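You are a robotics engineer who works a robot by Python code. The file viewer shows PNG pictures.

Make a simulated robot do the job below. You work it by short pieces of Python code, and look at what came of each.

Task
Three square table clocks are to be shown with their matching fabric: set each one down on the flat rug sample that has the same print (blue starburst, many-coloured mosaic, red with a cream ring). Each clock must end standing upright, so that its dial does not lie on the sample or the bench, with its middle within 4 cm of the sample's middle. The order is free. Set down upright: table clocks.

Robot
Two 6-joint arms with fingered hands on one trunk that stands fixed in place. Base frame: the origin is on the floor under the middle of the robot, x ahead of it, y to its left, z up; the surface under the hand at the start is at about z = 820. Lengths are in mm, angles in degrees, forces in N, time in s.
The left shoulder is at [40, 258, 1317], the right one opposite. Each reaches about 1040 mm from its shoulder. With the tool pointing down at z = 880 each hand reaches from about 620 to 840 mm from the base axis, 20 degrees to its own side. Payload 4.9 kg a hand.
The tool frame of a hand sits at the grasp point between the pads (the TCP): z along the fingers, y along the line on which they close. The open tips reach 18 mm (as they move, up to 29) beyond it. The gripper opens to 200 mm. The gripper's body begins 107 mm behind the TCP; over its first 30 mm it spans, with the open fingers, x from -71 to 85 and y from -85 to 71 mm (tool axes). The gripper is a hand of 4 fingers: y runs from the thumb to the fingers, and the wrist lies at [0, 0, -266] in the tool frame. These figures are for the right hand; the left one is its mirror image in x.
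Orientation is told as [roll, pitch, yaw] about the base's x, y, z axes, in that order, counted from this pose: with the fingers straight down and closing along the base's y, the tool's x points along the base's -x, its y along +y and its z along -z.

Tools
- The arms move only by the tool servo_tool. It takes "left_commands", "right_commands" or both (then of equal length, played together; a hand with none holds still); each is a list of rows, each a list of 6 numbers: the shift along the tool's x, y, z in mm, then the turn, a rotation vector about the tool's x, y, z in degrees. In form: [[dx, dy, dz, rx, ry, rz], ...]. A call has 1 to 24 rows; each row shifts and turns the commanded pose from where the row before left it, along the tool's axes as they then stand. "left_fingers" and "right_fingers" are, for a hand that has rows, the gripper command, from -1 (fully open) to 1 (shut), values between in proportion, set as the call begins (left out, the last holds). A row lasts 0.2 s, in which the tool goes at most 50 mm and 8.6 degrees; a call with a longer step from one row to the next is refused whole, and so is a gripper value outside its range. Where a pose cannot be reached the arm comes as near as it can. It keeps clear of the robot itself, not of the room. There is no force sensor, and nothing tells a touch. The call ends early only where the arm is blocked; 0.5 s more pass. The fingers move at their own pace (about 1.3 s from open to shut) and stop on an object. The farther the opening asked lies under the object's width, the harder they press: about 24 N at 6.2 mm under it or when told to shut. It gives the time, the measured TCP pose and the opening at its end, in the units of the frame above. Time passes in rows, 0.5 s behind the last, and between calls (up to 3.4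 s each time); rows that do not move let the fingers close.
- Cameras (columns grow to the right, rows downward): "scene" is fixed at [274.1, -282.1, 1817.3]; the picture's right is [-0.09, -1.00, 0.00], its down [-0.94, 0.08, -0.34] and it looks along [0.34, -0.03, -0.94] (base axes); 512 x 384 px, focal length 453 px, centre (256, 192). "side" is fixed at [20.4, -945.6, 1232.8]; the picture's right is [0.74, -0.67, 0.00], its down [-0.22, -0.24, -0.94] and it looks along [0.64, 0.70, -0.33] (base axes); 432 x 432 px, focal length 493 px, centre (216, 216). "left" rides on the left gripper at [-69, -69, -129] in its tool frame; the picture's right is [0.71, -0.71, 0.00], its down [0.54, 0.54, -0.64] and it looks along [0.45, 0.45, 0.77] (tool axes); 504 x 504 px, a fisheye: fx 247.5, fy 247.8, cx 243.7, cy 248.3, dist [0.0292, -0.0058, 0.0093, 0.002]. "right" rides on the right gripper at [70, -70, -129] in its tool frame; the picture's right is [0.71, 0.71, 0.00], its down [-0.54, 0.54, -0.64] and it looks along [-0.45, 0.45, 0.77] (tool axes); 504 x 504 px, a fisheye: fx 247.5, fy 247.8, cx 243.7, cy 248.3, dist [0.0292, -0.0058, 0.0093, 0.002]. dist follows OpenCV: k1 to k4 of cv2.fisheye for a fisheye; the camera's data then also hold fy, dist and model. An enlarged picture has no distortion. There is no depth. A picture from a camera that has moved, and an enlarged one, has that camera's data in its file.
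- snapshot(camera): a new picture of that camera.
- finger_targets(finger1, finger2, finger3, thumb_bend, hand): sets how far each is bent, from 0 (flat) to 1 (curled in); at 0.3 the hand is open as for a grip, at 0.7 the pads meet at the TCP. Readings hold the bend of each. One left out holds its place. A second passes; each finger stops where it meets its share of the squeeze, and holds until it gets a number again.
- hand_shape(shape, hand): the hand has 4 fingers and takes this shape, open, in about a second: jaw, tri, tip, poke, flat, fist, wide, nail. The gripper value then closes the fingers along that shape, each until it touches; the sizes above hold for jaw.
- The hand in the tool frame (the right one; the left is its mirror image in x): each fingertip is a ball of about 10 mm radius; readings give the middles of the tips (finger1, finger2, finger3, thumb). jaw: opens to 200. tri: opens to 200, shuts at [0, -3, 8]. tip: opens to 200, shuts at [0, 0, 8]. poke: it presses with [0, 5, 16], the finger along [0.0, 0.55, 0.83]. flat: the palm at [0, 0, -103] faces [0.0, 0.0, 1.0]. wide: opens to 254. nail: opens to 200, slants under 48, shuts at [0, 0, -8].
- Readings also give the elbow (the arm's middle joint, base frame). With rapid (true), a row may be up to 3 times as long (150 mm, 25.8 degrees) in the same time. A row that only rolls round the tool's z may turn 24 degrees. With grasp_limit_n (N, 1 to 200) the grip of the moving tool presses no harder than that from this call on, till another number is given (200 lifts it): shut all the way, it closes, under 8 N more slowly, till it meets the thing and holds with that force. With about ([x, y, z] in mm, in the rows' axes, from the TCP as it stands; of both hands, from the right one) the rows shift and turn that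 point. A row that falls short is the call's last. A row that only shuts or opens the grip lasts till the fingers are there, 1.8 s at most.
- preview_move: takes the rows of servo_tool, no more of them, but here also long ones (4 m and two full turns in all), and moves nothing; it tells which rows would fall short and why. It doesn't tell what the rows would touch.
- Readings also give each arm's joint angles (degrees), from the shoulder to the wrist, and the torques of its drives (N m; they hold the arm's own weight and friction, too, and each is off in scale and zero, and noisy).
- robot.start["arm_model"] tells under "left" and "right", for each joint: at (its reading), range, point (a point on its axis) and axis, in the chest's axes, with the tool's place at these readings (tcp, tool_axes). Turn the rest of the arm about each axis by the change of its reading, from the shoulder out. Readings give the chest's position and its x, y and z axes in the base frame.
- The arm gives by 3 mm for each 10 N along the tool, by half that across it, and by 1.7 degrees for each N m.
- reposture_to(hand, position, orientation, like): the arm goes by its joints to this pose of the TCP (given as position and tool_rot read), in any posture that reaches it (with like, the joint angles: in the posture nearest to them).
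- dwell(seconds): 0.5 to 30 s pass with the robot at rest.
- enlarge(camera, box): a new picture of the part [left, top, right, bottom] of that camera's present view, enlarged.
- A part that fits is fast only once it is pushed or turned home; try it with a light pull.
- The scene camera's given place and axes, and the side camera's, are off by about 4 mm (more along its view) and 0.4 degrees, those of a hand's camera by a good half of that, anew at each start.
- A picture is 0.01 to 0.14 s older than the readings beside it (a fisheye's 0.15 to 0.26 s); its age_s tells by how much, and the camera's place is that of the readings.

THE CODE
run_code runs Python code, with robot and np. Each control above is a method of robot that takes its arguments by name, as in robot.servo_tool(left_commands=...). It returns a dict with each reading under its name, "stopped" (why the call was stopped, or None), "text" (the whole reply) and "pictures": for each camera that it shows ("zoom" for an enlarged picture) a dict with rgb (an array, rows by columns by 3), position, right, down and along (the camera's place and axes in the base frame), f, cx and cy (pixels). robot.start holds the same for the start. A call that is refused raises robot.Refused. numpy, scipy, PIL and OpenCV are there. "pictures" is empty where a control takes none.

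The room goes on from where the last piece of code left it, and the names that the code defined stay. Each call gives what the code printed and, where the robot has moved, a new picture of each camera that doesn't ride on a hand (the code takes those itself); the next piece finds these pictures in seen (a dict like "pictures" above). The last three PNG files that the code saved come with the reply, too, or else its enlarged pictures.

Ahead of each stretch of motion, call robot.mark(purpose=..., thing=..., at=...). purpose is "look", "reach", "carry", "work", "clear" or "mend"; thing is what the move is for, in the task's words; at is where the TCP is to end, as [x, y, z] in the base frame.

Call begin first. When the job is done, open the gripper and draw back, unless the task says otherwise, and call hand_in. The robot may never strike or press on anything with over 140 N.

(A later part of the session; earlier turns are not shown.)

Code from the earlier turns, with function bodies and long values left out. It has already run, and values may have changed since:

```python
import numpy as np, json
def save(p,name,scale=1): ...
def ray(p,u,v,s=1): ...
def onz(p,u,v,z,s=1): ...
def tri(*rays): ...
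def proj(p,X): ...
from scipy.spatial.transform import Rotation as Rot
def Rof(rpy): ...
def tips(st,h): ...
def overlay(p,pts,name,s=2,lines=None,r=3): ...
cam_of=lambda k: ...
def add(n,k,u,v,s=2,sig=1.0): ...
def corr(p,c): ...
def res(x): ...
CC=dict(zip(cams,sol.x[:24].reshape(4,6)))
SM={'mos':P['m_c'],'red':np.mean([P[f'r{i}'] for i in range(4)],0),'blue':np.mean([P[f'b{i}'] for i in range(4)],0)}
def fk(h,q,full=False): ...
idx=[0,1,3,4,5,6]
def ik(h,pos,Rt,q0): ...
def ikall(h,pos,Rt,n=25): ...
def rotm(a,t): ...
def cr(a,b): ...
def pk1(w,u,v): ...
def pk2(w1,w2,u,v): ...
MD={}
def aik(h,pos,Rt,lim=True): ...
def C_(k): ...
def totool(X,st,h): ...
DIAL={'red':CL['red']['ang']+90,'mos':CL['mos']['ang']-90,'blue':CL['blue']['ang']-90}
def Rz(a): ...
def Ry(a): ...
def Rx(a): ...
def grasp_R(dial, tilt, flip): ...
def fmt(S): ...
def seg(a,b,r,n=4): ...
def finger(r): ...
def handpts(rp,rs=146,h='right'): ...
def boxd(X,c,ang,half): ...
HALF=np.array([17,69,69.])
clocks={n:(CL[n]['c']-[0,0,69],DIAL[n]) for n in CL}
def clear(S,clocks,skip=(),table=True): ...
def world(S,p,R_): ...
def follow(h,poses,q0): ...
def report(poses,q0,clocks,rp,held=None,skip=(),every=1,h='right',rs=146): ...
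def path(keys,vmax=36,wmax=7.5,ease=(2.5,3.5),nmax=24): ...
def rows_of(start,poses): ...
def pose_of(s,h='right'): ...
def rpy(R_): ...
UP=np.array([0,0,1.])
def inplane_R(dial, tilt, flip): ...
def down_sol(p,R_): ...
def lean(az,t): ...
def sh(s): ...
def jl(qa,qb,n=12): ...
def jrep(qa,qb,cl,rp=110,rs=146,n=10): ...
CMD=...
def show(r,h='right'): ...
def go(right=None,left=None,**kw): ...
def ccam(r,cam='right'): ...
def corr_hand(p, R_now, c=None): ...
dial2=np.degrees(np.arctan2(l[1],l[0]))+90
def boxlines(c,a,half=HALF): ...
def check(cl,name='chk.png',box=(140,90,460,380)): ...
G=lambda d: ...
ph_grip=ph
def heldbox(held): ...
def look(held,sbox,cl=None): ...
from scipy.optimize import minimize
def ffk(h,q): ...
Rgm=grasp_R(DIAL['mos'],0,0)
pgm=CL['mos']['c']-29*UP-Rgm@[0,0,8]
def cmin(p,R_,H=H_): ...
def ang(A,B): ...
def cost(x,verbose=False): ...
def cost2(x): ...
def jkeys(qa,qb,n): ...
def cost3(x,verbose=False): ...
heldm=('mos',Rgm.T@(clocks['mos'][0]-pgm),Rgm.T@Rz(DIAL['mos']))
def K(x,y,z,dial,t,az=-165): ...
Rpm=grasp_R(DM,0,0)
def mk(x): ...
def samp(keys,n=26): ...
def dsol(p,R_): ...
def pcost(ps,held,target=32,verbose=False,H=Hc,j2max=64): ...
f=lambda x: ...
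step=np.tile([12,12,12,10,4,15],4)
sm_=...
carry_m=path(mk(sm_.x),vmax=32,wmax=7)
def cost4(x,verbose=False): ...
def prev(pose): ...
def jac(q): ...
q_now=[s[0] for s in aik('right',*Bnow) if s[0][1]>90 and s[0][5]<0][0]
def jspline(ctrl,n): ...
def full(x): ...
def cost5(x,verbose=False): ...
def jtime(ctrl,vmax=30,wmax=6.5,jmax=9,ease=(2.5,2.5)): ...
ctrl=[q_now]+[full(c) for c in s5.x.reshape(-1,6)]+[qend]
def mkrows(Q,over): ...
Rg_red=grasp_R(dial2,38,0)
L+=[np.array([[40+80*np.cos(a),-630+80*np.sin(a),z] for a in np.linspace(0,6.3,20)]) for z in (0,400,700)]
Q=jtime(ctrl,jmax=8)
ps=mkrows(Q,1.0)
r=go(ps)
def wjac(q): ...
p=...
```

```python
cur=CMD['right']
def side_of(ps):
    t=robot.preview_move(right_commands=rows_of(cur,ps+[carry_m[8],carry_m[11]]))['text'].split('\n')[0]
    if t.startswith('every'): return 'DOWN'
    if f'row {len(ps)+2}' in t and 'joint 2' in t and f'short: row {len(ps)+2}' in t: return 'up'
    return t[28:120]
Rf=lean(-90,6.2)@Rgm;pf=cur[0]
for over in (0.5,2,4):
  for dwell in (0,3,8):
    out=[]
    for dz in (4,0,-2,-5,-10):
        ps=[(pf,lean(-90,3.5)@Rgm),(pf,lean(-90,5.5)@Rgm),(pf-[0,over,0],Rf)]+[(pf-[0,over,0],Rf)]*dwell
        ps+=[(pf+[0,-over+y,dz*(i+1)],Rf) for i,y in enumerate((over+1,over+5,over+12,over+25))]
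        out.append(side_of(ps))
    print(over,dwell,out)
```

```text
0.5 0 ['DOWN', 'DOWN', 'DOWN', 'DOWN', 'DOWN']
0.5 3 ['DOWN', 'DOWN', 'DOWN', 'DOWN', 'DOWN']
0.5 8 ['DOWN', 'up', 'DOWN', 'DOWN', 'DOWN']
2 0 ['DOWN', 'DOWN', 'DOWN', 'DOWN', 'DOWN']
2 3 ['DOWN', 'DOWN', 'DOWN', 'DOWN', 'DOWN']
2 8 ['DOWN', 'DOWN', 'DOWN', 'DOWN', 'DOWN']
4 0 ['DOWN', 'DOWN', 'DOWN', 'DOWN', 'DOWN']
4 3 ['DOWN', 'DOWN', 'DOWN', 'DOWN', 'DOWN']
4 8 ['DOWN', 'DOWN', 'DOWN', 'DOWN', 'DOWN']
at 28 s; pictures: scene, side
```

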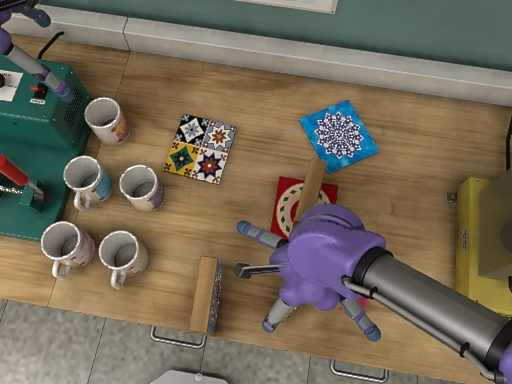

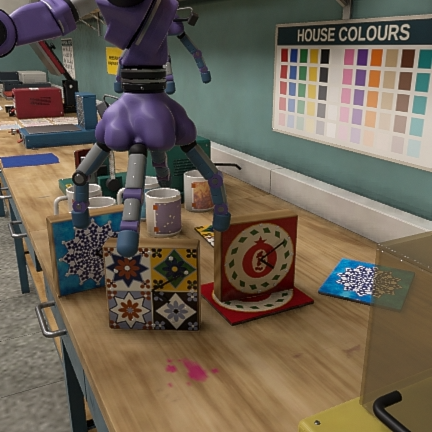

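```python
nd=Rz(DIAL['mos'])[:,0]
def rim(z):
    lo,hi=0,80
    for _ in range(20):
        m=(lo+hi)/2
        if aik('right',pgm+z*UP+m*nd,Rgm,False): lo=m
        else: hi=m
    return lo
print([(z,round(rim(z),1)) for z in (62,50,40,30,20,10,0)])
arc1=[(pgm+z*UP+o*nd,Rgm) for z,o in [(61,6),(59,16),(56,rim(56)+1.5),(52,rim(52)+3.5),(47,rim(47)+3.5),(44,rim(44)+3.5)]]
report(arc1,r['right_joint angles'],clocks,97,rs=144)
print(robot.preview_move(right_commands=rows_of(CMD['right'],arc1))['text'])
```

```text
[(62, 16.5), (50, 18.2), (40, 19.8), (30, 21.7), (20, 23.8), (10, 26.2), (0, 28.8)]
 0 [ 397 -387  997] q[-18 114 130 116 -72 108] m14 hand mos:30 red:58
 1 [ 390 -394  995] q[-12  97 131 114 -91 114] m13 hand mos:29 red:67
 2 [ 388 -396  992] q[0 0 0 0 0 0] m-99 hand mos:27 red:68
 3 [ 386 -397  988] q[0 0 0 0 0 0] m-99 hand mos:24 red:70
 4 [ 386 -398  983] q[0 0 0 0 0 0] m-99 hand mos:21 red:70
 5 [ 386 -398  980] q[0 0 0 0 0 0] m-99 hand mos:20 blue:70
right hand would fall short: row 4 (row 4: the arm can't take that pose from this posture; short by 6.0 mm and 0.0 degrees; no clear posture reaches the last pose from here; it does with the tool turned by [11.0, 11.0, 0.0] degrees about the base axes)
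right fingertips at the last pose, as now bent (base frame): [[489.0, -295.0, 993.0], [455.0, -468.0, 972.0], [284.0, -500.0, 992.0], [316.0, -328.0, 972.0]]
at 28 s; pictures: scene, side
```

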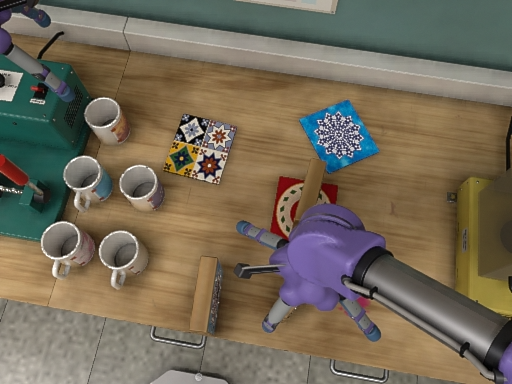

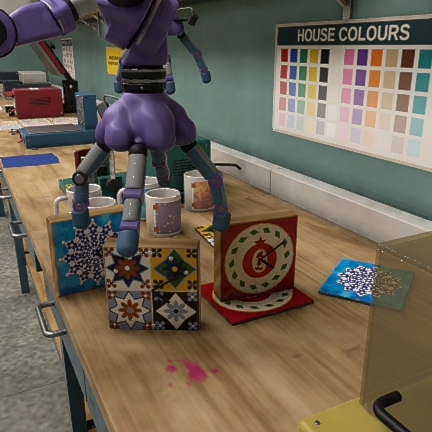

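```python
for ov in (2.0,1.5,1.0):
    arc1=[(pgm+z*UP+o*nd,Rgm) for z,o in [(61,6),(59,14),(56,rim(56)+0.5),(52,rim(52)+ov),(47,rim(47)+ov),(43,rim(43)+ov)]]
    t=robot.preview_move(right_commands=rows_of(CMD['right'],arc1))['text'];print(ov,t)
    if t.startswith('every'): break
assert t.startswith('every')
robot.mark(purpose='reach',thing='mosaic table clock',at=pgm.round().tolist())
r=go(arc1);print(r['right_elbow'])
```

```text
2.0 every row is in reach
right fingertips at the last pose, as now bent (base frame): [[490.0, -294.0, 992.0], [456.0, -467.0, 971.0], [285.0, -499.0, 991.0], [317.0, -327.0, 971.0]]
stopped None t 29.1
   position [388.8, -395.1, 983.6]
   tool_rot [-0.1, 0.1, -135.0]
   finger_gap 179.2
   shape tip
   bend [0.0, 0.34, 0.0, 0.34]
   fingertips [[146.0, 0.6, -12.6], [-0.1, 98.7, 7.7], [-144.7, 0.8, -11.9], [-0.1, -98.6, 7.5]]
   joint angles [-12.1, 92.5, 0.0, 130.8, 112.5, -94.7, 115.3]
   joint torques [10.63, 18.01, -1.72, 0.93, -0.33, -0.08, 0.04]
   cmd [ 386.5 -397.4  978.9] [   0.    0. -135.]
[76.9, -630.8, 1328.9]
at 29 s; pictures: scene, side
```

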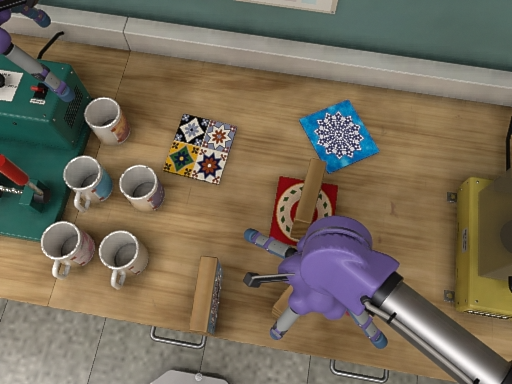

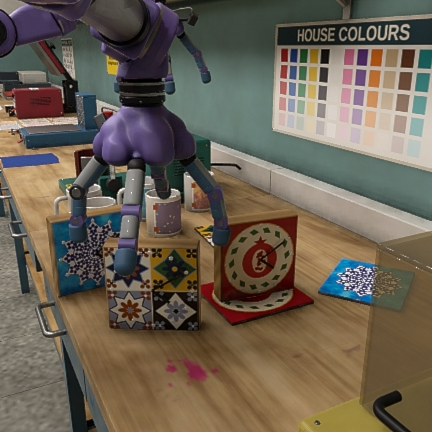

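```python
print(r['text'])
print(robot.preview_move(right_commands=[[0,0,0,0,0,0]])['text'])
for p,R_ in arc1[-3:]: print(p,(p+np.array(r['right_fingertips'])@R_.T).round(1).tolist())
print(ffk('right',np.array(r['right_joint angles']))[0])
```

```text
t: 29.1
left_position: [789.3, 105.0, 1148.3]
left_tool_rot: [2.9, -5.3, -28.6]
left_finger_gap: 199.7
left_shape: jaw
left_bend: [0.3, 0.3, 0.3, 0.3]
left_fingertips: [[-109.6, 0.4, 8.0], [0.4, 110.2, 8.4], [110.2, -0.7, 8.1], [0.5, -109.8, 7.9]]
left_joint angles: [75.5, -12.8, 0.0, 41.6, 53.3, -145.4, 129.7]
left_joint torques: [35.97, -1.41, 0.1, 11.14, -0.05, 0.19, 0.13]
left_elbow: [399.9, 176.0, 1260.7]
right_position: [388.8, -395.1, 983.6]
right_tool_rot: [-0.1, 0.1, -135.0]
right_finger_gap: 179.2
right_shape: tip
right_bend: [0.0, 0.34, 0.0, 0.34]
right_fingertips: [[146.0, 0.6, -12.6], [-0.1, 98.7, 7.7], [-144.7, 0.8, -11.9], [-0.1, -98.6, 7.5]]
right_joint angles: [-12.1, 92.5, 0.0, 130.8, 112.5, -94.7, 115.3]
right_joint torques: [10.63, 18.01, -1.72, 0.93, -0.33, -0.08, 0.04]
right_elbow: [76.9, -630.8, 1328.9]
right hand out of reach, approached as far as the arm can: row 6 (row 6: the arm can't take that pose from this posture; short by 5.0 mm and 0.0 degrees)
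right joints allow a turn about the tool's z of: [60.0, -290.0]
chest position: [-0.3, -1.0, 1316.8]
chest axes: [[1.0, 0.0, 0.0], [0.0, 1.0, 0.0], [0.0, 0.0, 1.0]]
every row is in reach
right fingertips at the last pose, as now bent (base frame): [[492.0, -292.0, 996.0], [459.0, -465.0, 975.0], [288.0, -497.0, 994.0], [319.0, -325.0, 974.0]]
[ 387.5 -396.4  987.9] [[491.2, -293.6, 1000.5], [457.2, -466.3, 980.2], [285.7, -499.2, 999.8], [317.7, -326.7, 980.4]]
[ 386.9 -396.9  982.9] [[490.7, -294.2, 995.5], [456.6, -466.8, 975.2], [285.1, -499.7, 994.8], [317.2, -327.2, 975.4]]
[ 386.5 -397.4  978.9] [[490.2, -294.6, 991.5], [456.2, -467.3, 971.2], [284.7, -500.2, 990.8], [316.7, -327.7, 971.4]]
[ 388.9 -395.2  982.6]
at 29 s; pictures: scene, side
```

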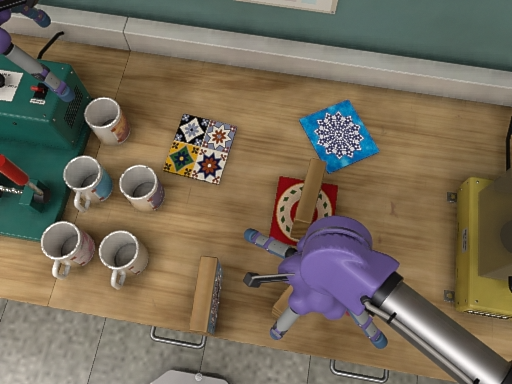

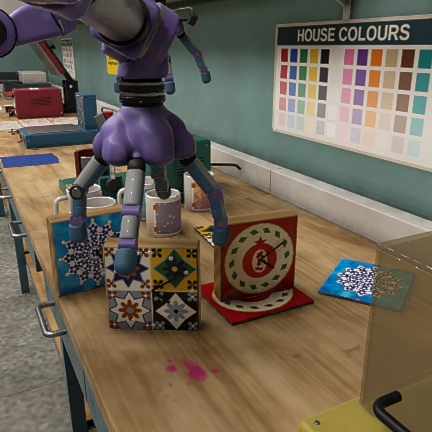

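```python
q0=np.array(r['right_joint angles']);cur=ffk('right',q0);CMD['right']=(np.array([388.9,-395.1,982.5]),Rgm)
off=MD['right']['off']
def at_J2(z,ln,J2,ov=0):
    R_=lean(DIAL['mos'],ln)@cur[1];lo,hi=-60,80
    for _ in range(26):
        m=(lo+hi)/2;S=[s for s in aik('right',np.r_[pgm[:2]+m*nd[:2],z],R_,False) if s[0][1]<=90 and s[0][1]>-60]
        if S and S[0][0][1]<J2: lo=m
        else: hi=m
    return (np.r_[pgm[:2]+(lo+ov)*nd[:2],z],R_)
def split(start,ps,k):
    out=[];a=start
    for b in ps:
        rv=Rot.from_matrix(a[1].T@b[1]).as_rotvec()
        out+=[(a[0]+(b[0]-a[0])*t,a[1]@Rot.from_rotvec(rv*t).as_matrix()) for t in np.arange(1,k+1)/k];a=b
    return out
def side_of(ps):
    t=robot.preview_move(right_commands=rows_of(cur,ps+[carry_m[8],carry_m[11]]))['text'].split('\n')[0]
    if t.startswith('every'): return 'D'
    if 'joint 2' in t and f'short: row {len(ps)+2}' in t: return 'u'
    return 'x'
z0=cur[0][2]
for ln,dz in [(4,12),(6,14),(8,14),(8,20)]:
  for J2a in (89.9,87,84):
    out=[]
    for ov in (-.6,-.3,0,.3,.6,1.0):
        ps=[at_J2(z0-dz,ln,J2a,ov),at_J2(z0-dz-12,ln+1,78),at_J2(z0-dz-20,ln-2,66)]
        out.append(''.join(side_of(split(cur,ps,k)) for k in (1,2,4)))
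    print(ln,dz,J2a,out,((ps[0][0]-pgm)@nd).round(),((ps[1][0]-pgm)@nd).round())
```

```text
4 12 89.9 ['DDD', 'DDD', 'DDD', 'DDD', 'DDD', 'DDD'] 3.0 -3.0
4 12 87 ['DDD', 'DDD', 'DDD', 'DDD', 'DDD', 'DDD'] 3.0 -3.0
4 12 84 ['DDD', 'DDD', 'DDD', 'DDD', 'DDD', 'DDD'] 2.0 -3.0
6 14 89.9 ['DDD', 'DDD', 'DDD', 'DDD', 'DDD', 'DDD'] -6.0 -12.0
6 14 87 ['DDD', 'DDD', 'DDD', 'DDD', 'DDD', 'DDD'] -6.0 -12.0
6 14 84 ['DDD', 'DDD', 'DDD', 'DDD', 'DDD', 'DDD'] -7.0 -12.0
8 14 89.9 ['DDD', 'DDD', 'DDD', 'DDD', 'DDD', 'DDD'] -15.0 -21.0
8 14 87 ['DDD', 'DDD', 'DDD', 'DDD', 'DDD', 'DDD'] -15.0 -21.0
8 14 84 ['DDD', 'DDD', 'DDD', 'DDD', 'DDD', 'DDD'] -16.0 -21.0
8 20 89.9 ['DDD', 'DDD', 'DDD', 'DDD', 'DDD', 'DDD'] -14.0 -19.0
8 20 87 ['DDD', 'DDD', 'DDD', 'DDD', 'DDD', 'DDD'] -14.0 -19.0
8 20 84 ['DDD', 'DDD', 'DDD', 'DDD', 'DDD', 'DDD'] -14.0 -19.0
at 29 s; pictures: scene, side
```

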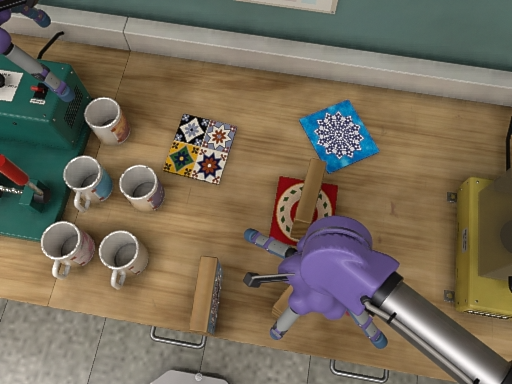

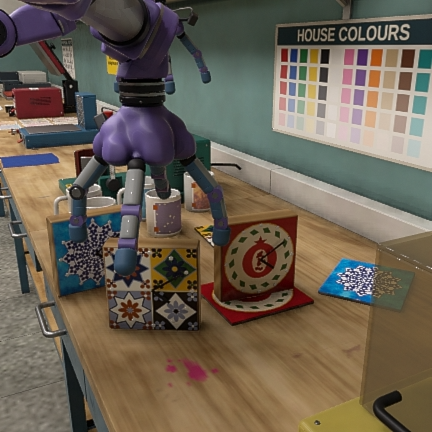

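```python
print('control (no swing, going up):',side_of([(cur[0]-6*nd+8*UP,cur[1]),(cur[0]-15*nd+14*UP,cur[1])]))
ps=[at_J2(z0-13,6,87),at_J2(z0-25,7,79),at_J2(z0-34,5.5,70),at_J2(z0-41,3,62),at_J2(z0-45,1,56)]
# shift from the model's pose to the tracked one, so that the rows are the previewed ones
dp=CMD['right'][0]-cur[0];dR=CMD['right'][1]@cur[1].T
ps=[(p+dp,dR@R_) for p,R_ in ps]+[(pgm,Rgm)]
print([round(float((p-pgm)@nd)) for p,_ in ps],dp)
report(ps,np.array([-12,80,0,130,112,-105,118.]),clocks,97,rs=144)
rows=rows_of(CMD['right'],ps);t=robot.preview_move(right_commands=rows_of(CMD['right'],ps+carry_m[1:12:2]))['text'];print(t);assert t.startswith('every')
robot.mark(purpose='reach',thing='mosaic table clock',at=pgm.round().tolist())
r=go(ps);print(r['right_elbow'],[l for l in r['text'].split('\n') if 'reach' in l])
ph,zs=look(None,[60,150,280,370],clocks)
```

```text
control (no swing, going up): D
[-7, -12, -8, -3, -1, 0] [-0.   0.1 -0.1]
 0 [ 407 -377  970] q[-11  84 131 107 -95 114] m13 hand mos:16 red:39
 1 [ 410 -374  958] q[-11  78 130 105 -99 114] m14 hand mos:16 red:34
 2 [ 407 -376  948] q[  -8   69  129  105 -111  118] m15 hand mos:15 red:38
 3 [ 404 -380  942] q[  -6   61  129  107 -123  122] m15 hand mos:15 red:42
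 4 [ 402 -382  938] q[  -4   56  128  109 -134  127] m16 hand mos:14 red:44
 5 [ 402 -382  936] q[  -3   53  128  111 -140  130] m16 hand mos:13 red:45
every row is in reach
right fingertips at the last pose, as now bent (base frame): [[616.0, -133.0, 1062.0], [693.0, -293.0, 1056.0], [575.0, -416.0, 1014.0], [514.0, -254.0, 982.0]]
stopped None t 30.8
   position [401.9, -381.9, 936.0]
   tool_rot [0.3, 0.4, -134.7]
   finger_gap 179.2
   shape tip
   bend [0.0, 0.34, 0.0, 0.34]
   fingertips [[146.0, 0.6, -12.6], [-0.1, 98.7, 7.7], [-144.7, 0.8, -11.9], [-0.1, -98.6, 7.5]]
   joint angles [-3.6, 53.5, 0.0, 127.8, 110.2, -138.2, 128.7]
   joint torques [10.94, 15.08, -2.42, 6.37, -0.13, -0.1, 0.02]
   cmd [ 401.6 -382.3  935.9] [   0.    0. -135.]
[60.2, -556.8, 1090.4] []
at 31 s; pictures: scene, side, h.png, s.png
```

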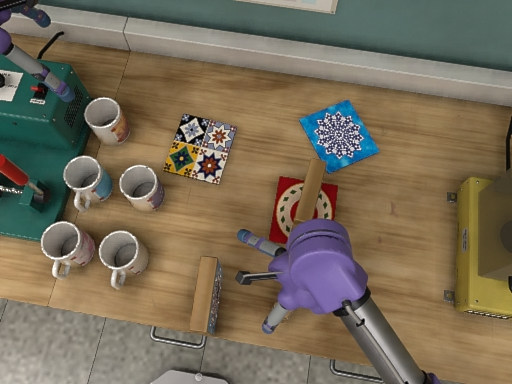

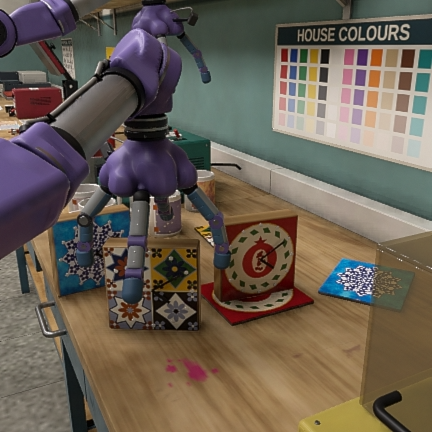

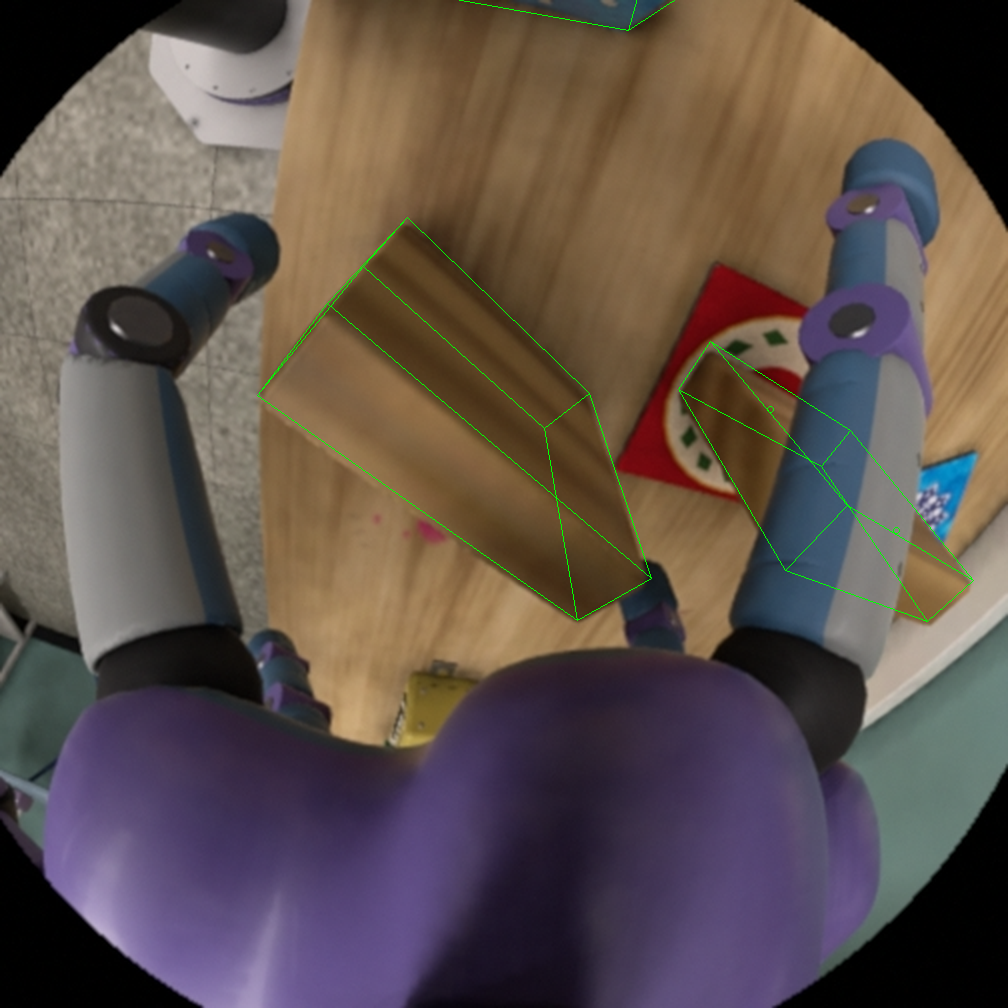

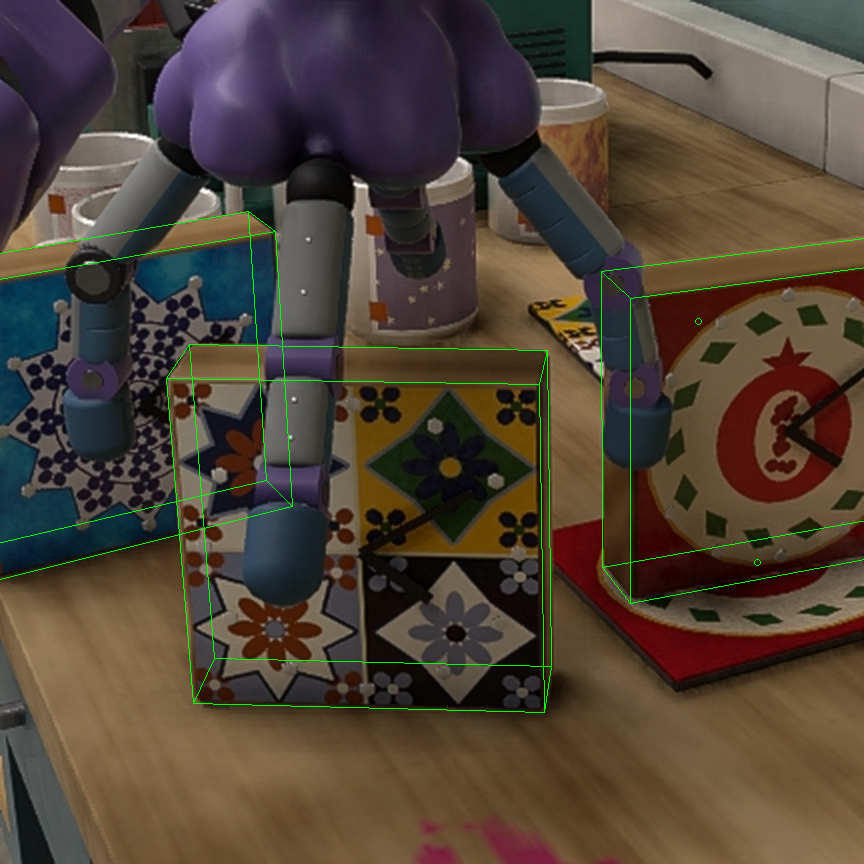

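```python
robot.mark(purpose='reach',thing='mosaic table clock',at=pgm.round().tolist())
r=go([CMD['right']],right_fingers=1.0)
ph,zs=look(None,[60,150,280,370],clocks)
def elbow_clear(q,cl,skip):
    _,_,pts,axs=fk('right',q,True);E,a=pts[3],axs[3];S=seg(E-45*a,E+45*a,62,3)+seg(E,pts[4],62,4)+seg(pts[4],pts[5],48,6)+seg(pts[1],E,62,6)
    D=clear(np.array(S),cl,(skip,));k=min(D,key=D.get);return k,round(D[k]),E.round()
for (q,mg) in follow('right',carry_m,r['right_joint angles'])[6:]: print(q[idx].round(),elbow_clear(q,clocks,'mos'))
print(robot.preview_move(right_commands=rows_of(CMD['right'],carry_m))['text'])
```

```text
stopped None t 33.5
   position [401.5, -382.0, 935.8]
   tool_rot [0.3, 0.3, -134.7]
   finger_gap 132.9
   shape tip
   bend [0.14, 0.44, 0.15, 0.43]
   fingertips [[132.0, 0.0, -1.0], [0.0, 75.1, 8.0], [-131.2, 0.7, -1.7], [-0.8, -78.2, 8.7]]
   joint angles [-3.6, 53.4, 0.0, 127.9, 110.2, -138.5, 128.9]
   joint torques [10.71, 14.91, -1.17, 6.12, -0.47, -0.23, 0.05]
   cmd [ 401.6 -382.3  935.9] [   0.    0. -135.]
[   9.   43.  131.  118. -150.  110.] ('bench', 141, array([ 116., -513., 1053.]))
[  12.   39.  129.  116. -150.  103.] ('bench', 130, array([ 133., -490., 1038.]))
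[  15.   33.  127.  110. -152.   98.] ('bench', 117, array([ 151., -459., 1021.]))
[  17.   25.  125.  102. -153.   93.] ('bench', 104, array([ 169., -416., 1003.]))
[  19.   17.  121.   91. -154.   88.] ('bench', 98, array([ 188., -369.,  991.]))
[  22.   11.  117.   82. -153.   84.] ('blue', 84, array([ 210., -328.,  991.]))
[  27.    6.  110.   77. -153.   82.] ('blue', 52, array([ 237., -300., 1001.]))
[  32.    3.  102.   74. -153.   81.] ('blue', 32, array([ 265., -281., 1018.]))
[  37.    1.   93.   72. -153.   82.] ('blue', 32, array([ 293., -266., 1041.]))
[  44.   -1.   82.   68. -152.   81.] ('blue', 51, array([ 321., -253., 1069.]))
[  50.   -3.   70.   62. -148.   80.] ('blue', 85, array([ 347., -240., 1102.]))
[  56.   -5.   56.   54. -142.   78.] ('blue', 121, array([ 368., -228., 1139.]))
[  60.   -5.   47.   48. -135.   75.] ('blue', 138, array([ 377., -223., 1157.]))
[  60.   -6.   45.   45. -132.   73.] ('blue', 140, array([ 377., -222., 1158.]))
[  60.   -6.   44.   45. -131.   72.] ('blue', 138, array([ 377., -222., 1157.]))
every row is in reach
right fingertips at the last pose, as now bent (base frame): [[815.0, -68.0, 959.0], [840.0, -217.0, 950.0], [724.0, -314.0, 958.0], [696.0, -164.0, 949.0]]
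at 34 s; pictures: scene, side, h.png, s.png
```

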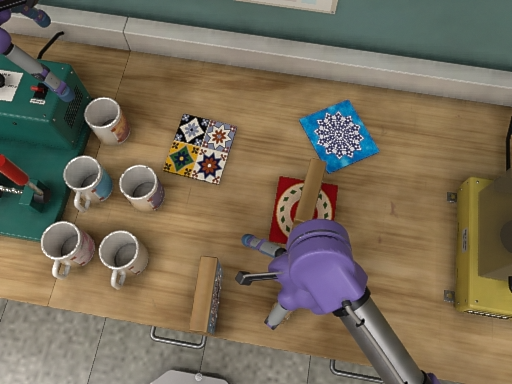

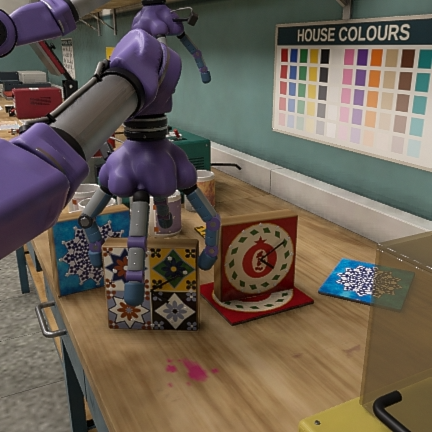

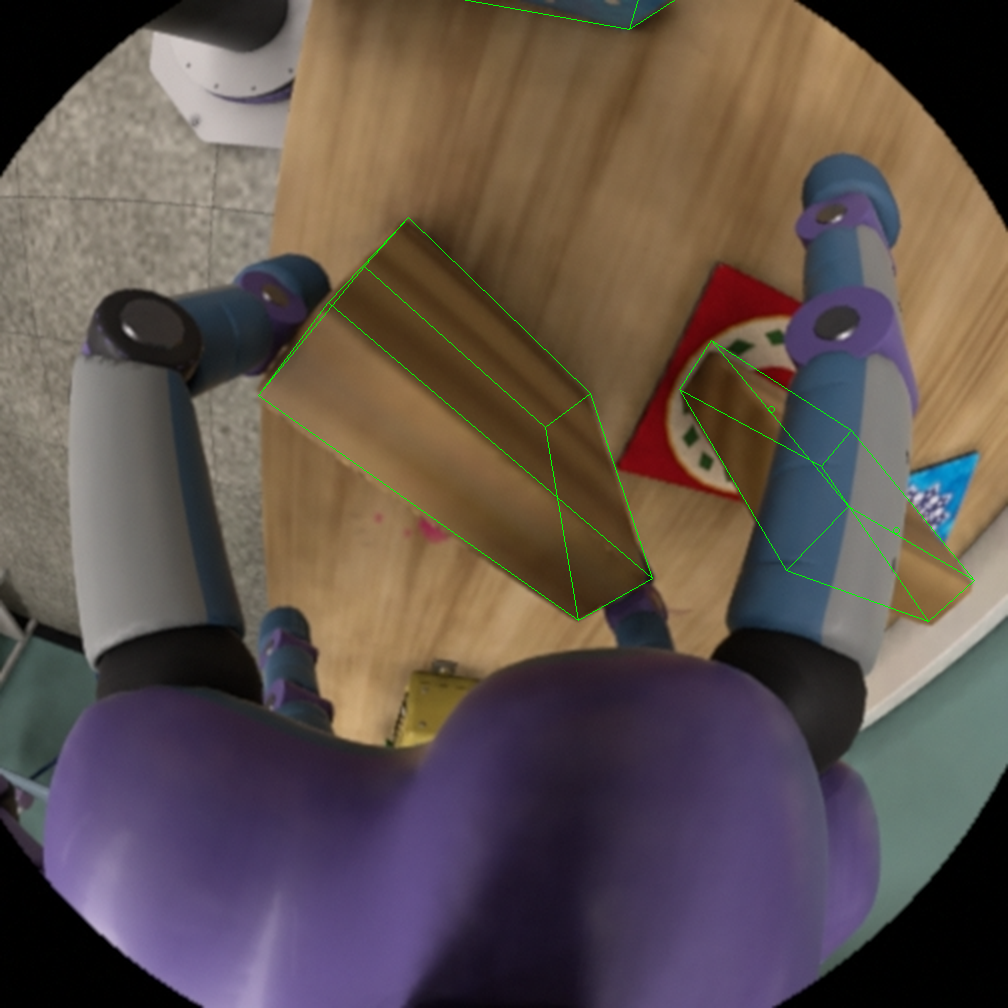

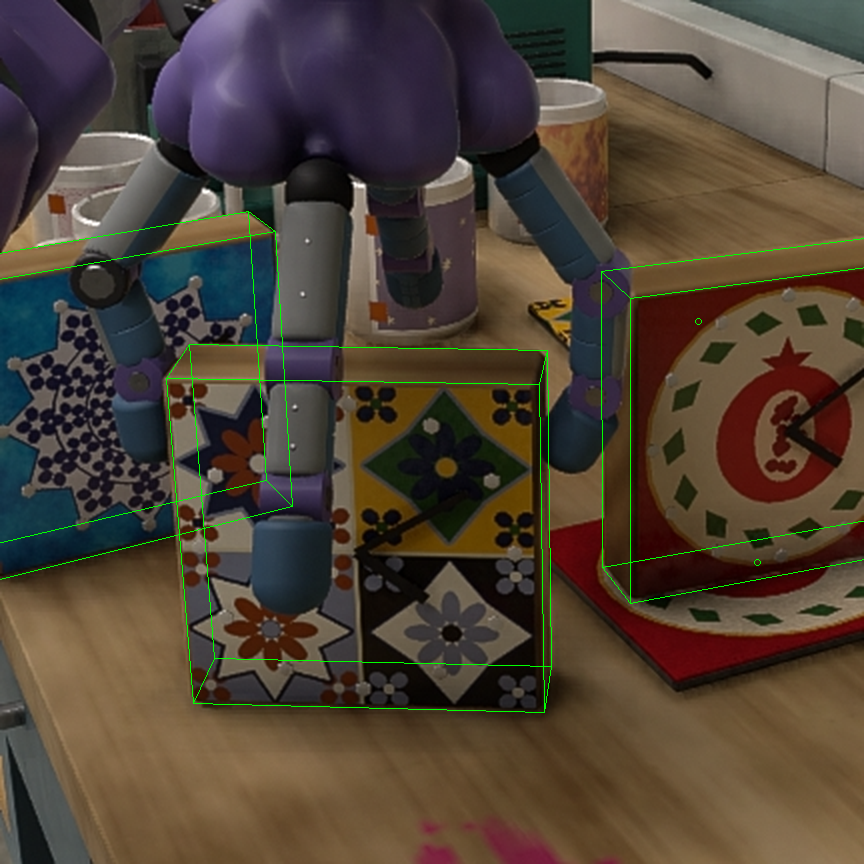

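```python
heldm=('mos',heldm[1]+np.array([0,-1.5,0]),heldm[2])
ppm=np.r_[SM['mos'][:2],clocks['mos'][0][2]+7]-Rpm@heldm[1]
def elb(q):
    m=MD['right'];d=np.radians(q-m['at']);R2=rotm(m['ax'][0],d[0])@rotm(m['ax'][1],d[1]);E=m['S']+R2@(m['E']-m['S']);a=R2@m['ax'][3]
    return np.array([E-45*a,E,E+45*a])
def f(x):
    ps=samp(mk(x));pen=0
    for p,R_ in ps[10:22]:
        s=dsol(p,R_)
        if s is not None: pen+=3*max(0,48-(boxd(elb(s[0]),*clocks['blue'],HALF).min()-62))**1.5
    return pcost(ps,heldm)+pen
x0=sm_.x.copy();x0[19]-=25
s2=minimize(f,x0,method='Nelder-Mead',options=dict(maxfev=700,adaptive=True,initial_simplex=np.vstack([x0,x0+np.diag(step*.6)])))
print(s2.fun);pcost(samp(mk(s2.x),60),heldm,verbose=True)
carry_m=path(mk(s2.x),vmax=30,wmax=6.5)
report(carry_m,r['right_joint angles'],clocks,77,heldm,rs=125)
print([elbow_clear(q,clocks,'mos')[:2] for q,mg in follow('right',carry_m,r['right_joint angles'])])
print([ (int(np.degrees(np.arcsin((R_@heldm[2])[2,0]))),int(np.degrees(np.arcsin((R_@heldm[2])[2,1])))) for p,R_ in carry_m])
print(robot.preview_move(right_commands=rows_of(CMD['right'],carry_m))['text'])
```

```text
605.4976784046551
L 606.75821060708 clear 30.502568024570223 margin 9.962154632771785
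 0 [ 402 -382  942] q[  -3   54  128  112 -140  131] m16 hand red:47 blue:60 | load red:52 low 6
 1 [ 401 -378  959] q[  -1   55  129  116 -141  132] m15 hand red:44 blue:53 | load red:51 low 22
 2 [ 402 -362  978] q[   1   54  132  119 -144  132] m12 hand blue:37 red:39 | load red:49 low 40
 3 [ 407 -345  988] q[   2   51  133  121 -148  130] m11 hand blue:32 red:39 | load red:49 low 49
 4 [ 416 -331  996] q[   4   48  134  122 -151  127] m10 hand red:39 blue:42 | load red:46 low 55
 5 [ 434 -322 1006] q[   7   45  133  121 -152  121] m11 hand red:42 blue:56 | load red:34 low 62
 6 [ 458 -316 1015] q[   9   42  131  119 -152  115] m12 hand red:55 blue:73 | load red:33 low 69
 7 [ 484 -313 1024] q[  12   38  129  115 -152  109] m12 hand red:61 blue:72 | load blue:36 low 75
 8 [ 512 -308 1029] q[  15   33  127  111 -152  104] m12 hand red:39 blue:66 | load blue:35 low 79
 9 [ 540 -302 1033] q[  17   27  124  104 -153   99] m11 hand red:32 blue:59 | load blue:48 low 80
10 [ 569 -294 1033] q[  20   21  121   97 -153   94] m11 hand red:33 blue:62 | load blue:68 low 80
11 [ 597 -287 1033] q[  23   17  116   91 -153   89] m11 hand red:33 blue:76 | load blue:90 low 79
12 [ 626 -281 1032] q[  27   13  110   88 -153   86] m11 hand red:32 blue:94 | load red:112 low 79
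13 [ 655 -274 1030] q[  32   10  102   86 -153   85] m11 hand red:37 blue:100 | load mugs:117 low 79
14 [ 682 -265 1027] q[  37    8   94   83 -154   84] m10 hand red:47 blue:86 | load mugs:105 low 78
15 [ 708 -253 1023] q[  43    5   84   79 -154   83] m10 hand red:62 blue:84 | load mugs:94 low 76
16 [ 730 -238 1016] q[  48    1   75   72 -151   82] m13 hand red:81 blue:92 | load mugs:83 low 72
17 [ 749 -221 1007] q[  53   -2   64   63 -147   79] m17 hand red:101 blue:109 | load mugs:73 low 66
18 [ 763 -204  991] q[  58   -4   53   54 -140   77] m19 hand mugs:90 red:120 | load mugs:65 low 53
19 [ 770 -195  973] q[  60   -5   46   48 -134   74] m18 hand mugs:71 red:128 | load mugs:61 low 37
20 [ 771 -193  961] q[  60   -5   44   45 -131   72] m18 hand mugs:59 bench:121 | load mugs:60 low 25
21 [ 771 -193  957] q[  60   -5   44   45 -131   72] m18 hand mugs:56 bench:117 | load mugs:60 low 21
[('bench', 177), ('bench', 186), ('bench', 183), ('bench', 169), ('bench', 155), ('bench', 145), ('bench', 137), ('bench', 129), ('bench', 119), ('bench', 109), ('bench', 105), ('bench', 108), ('blue', 79), ('blue', 57), ('blue', 48), ('blue', 54), ('blue', 73), ('blue', 100), ('blue', 128), ('blue', 141), ('blue', 141), ('blue', 140)]
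[(0, 0), (0, 0), (-2, 0), (-4, 1), (-6, 3), (-8, 5), (-10, 8), (-11, 11), (-12, 14), (-12, 17), (-11, 19), (-11, 20), (-12, 18), (-12, 16), (-12, 12), (-11, 9), (-9, 6), (-5, 3), (-2, 1), (0, 0), (0, 0), (0, 0)]
every row is in reach
right fingertips at the last pose, as now bent (base frame): [[817.0, -68.0, 960.0], [841.0, -218.0, 950.0], [725.0, -315.0, 959.0], [698.0, -165.0, 950.0]]
at 34 s; pictures: scene, side
```

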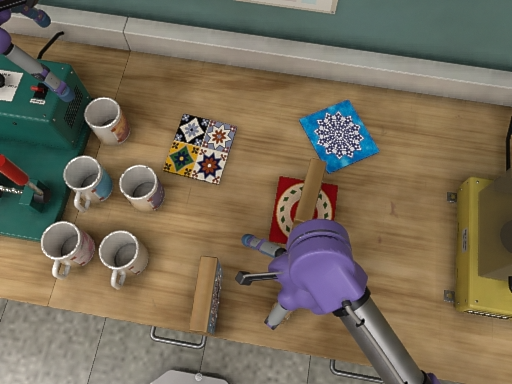

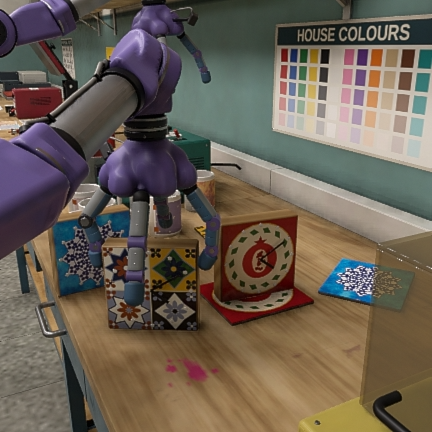

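```python
robot.mark(purpose='carry',thing='mosaic table clock',at=ppm.round().tolist())
r=go(carry_m);print([l for l in r['text'].split('\n') if 'reach' in l])
ph,zs=look(heldm,[150,110,330,290],{k:v for k,v in clocks.items() if k!='mos'})
check({k:v for k,v in clocks.items() if k!='mos'})
```

```text
stopped None t 38.3
   position [771.2, -191.2, 956.9]
   tool_rot [0.4, 0.0, -110.3]
   finger_gap 143.1
   shape tip
   bend [0.25, 0.44, 0.26, 0.4]
   fingertips [[117.3, -0.1, 5.7], [-0.6, 73.9, 8.2], [-115.3, -0.3, 6.1], [-0.8, -78.2, 8.7]]
   joint angles [59.7, -5.7, 0.0, 44.5, 44.5, -130.9, 72.0]
   joint torques [34.11, -1.18, -1.65, 12.29, -0.43, 0.01, 0.0]
   cmd [ 771.4 -193.1  956.9] [   0.     0.  -110.5]
[]
at 38 s; pictures: scene, side, h.png, s.png, chk.png
```

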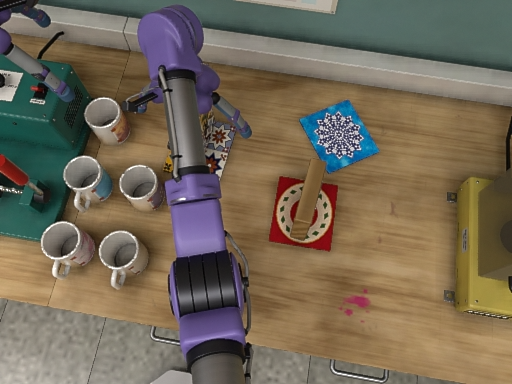

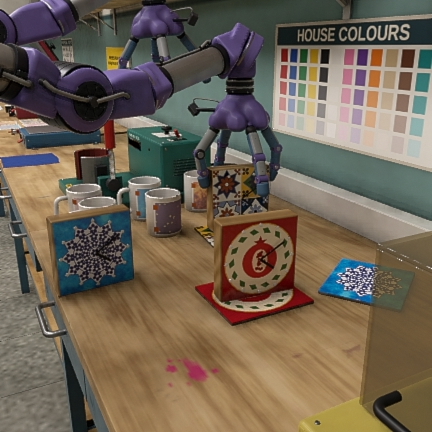

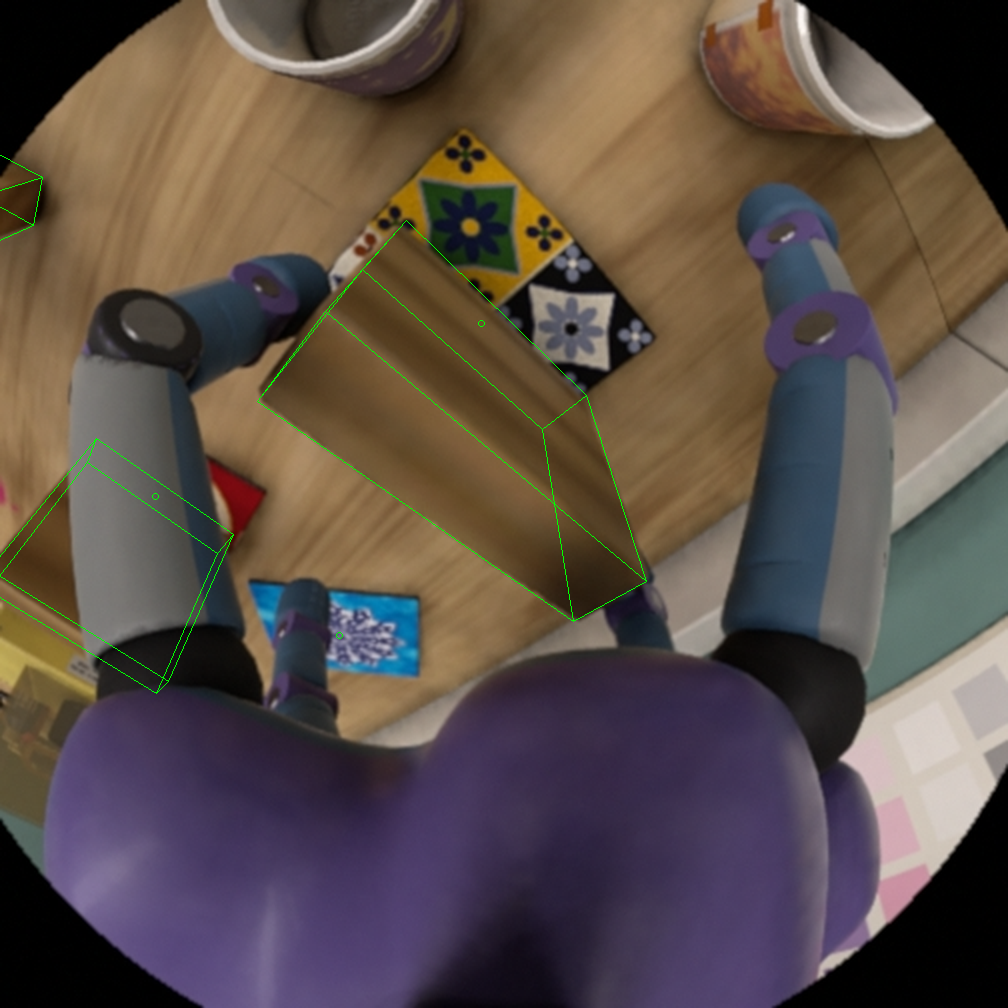

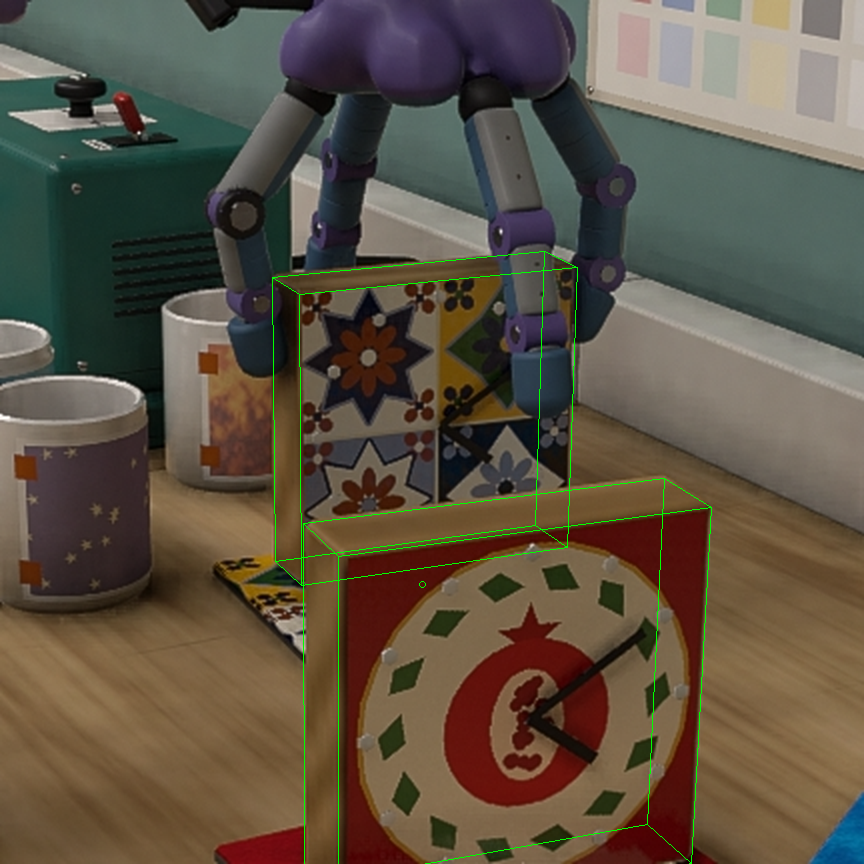

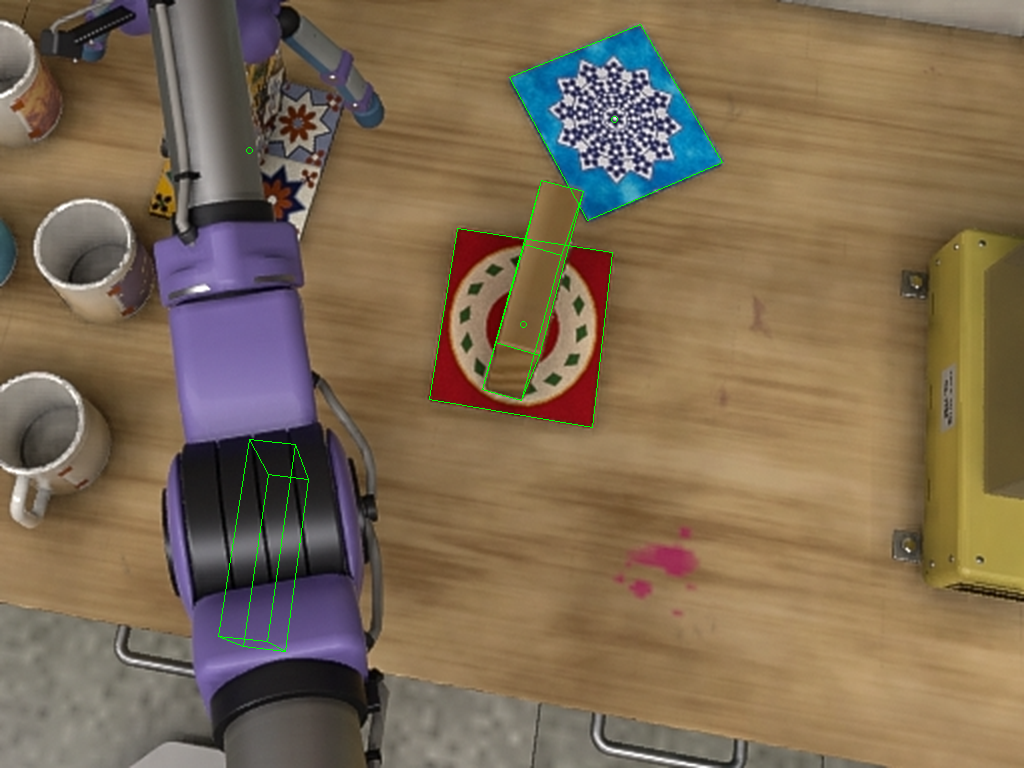

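```python
p0,R_=CMD['right']
r=go([(p0-d*UP,R_) for d in (3,8,12,14,14.5)])
ph,zs=look(heldm,[180,150,290,260],{k:v for k,v in clocks.items() if k!='mos'})
```

```text
stopped None t 39.5
   position [771.3, -191.3, 944.6]
   tool_rot [0.4, 0.0, -110.3]
   finger_gap 143.1
   shape tip
   bend [0.26, 0.44, 0.26, 0.4]
   fingertips [[116.3, 1.2, 6.6], [-0.6, 73.9, 8.2], [-115.3, -0.3, 6.1], [-0.8, -78.2, 8.7]]
   joint angles [59.0, -5.6, 0.0, 43.8, 42.9, -128.4, 70.4]
   joint torques [33.03, -0.56, -1.94, 11.6, -0.14, -0.13, -0.01]
   cmd [ 771.4 -193.1  942.4] [   0.     0.  -110.5]
at 40 s; pictures: scene, side, h.png, s.png
```

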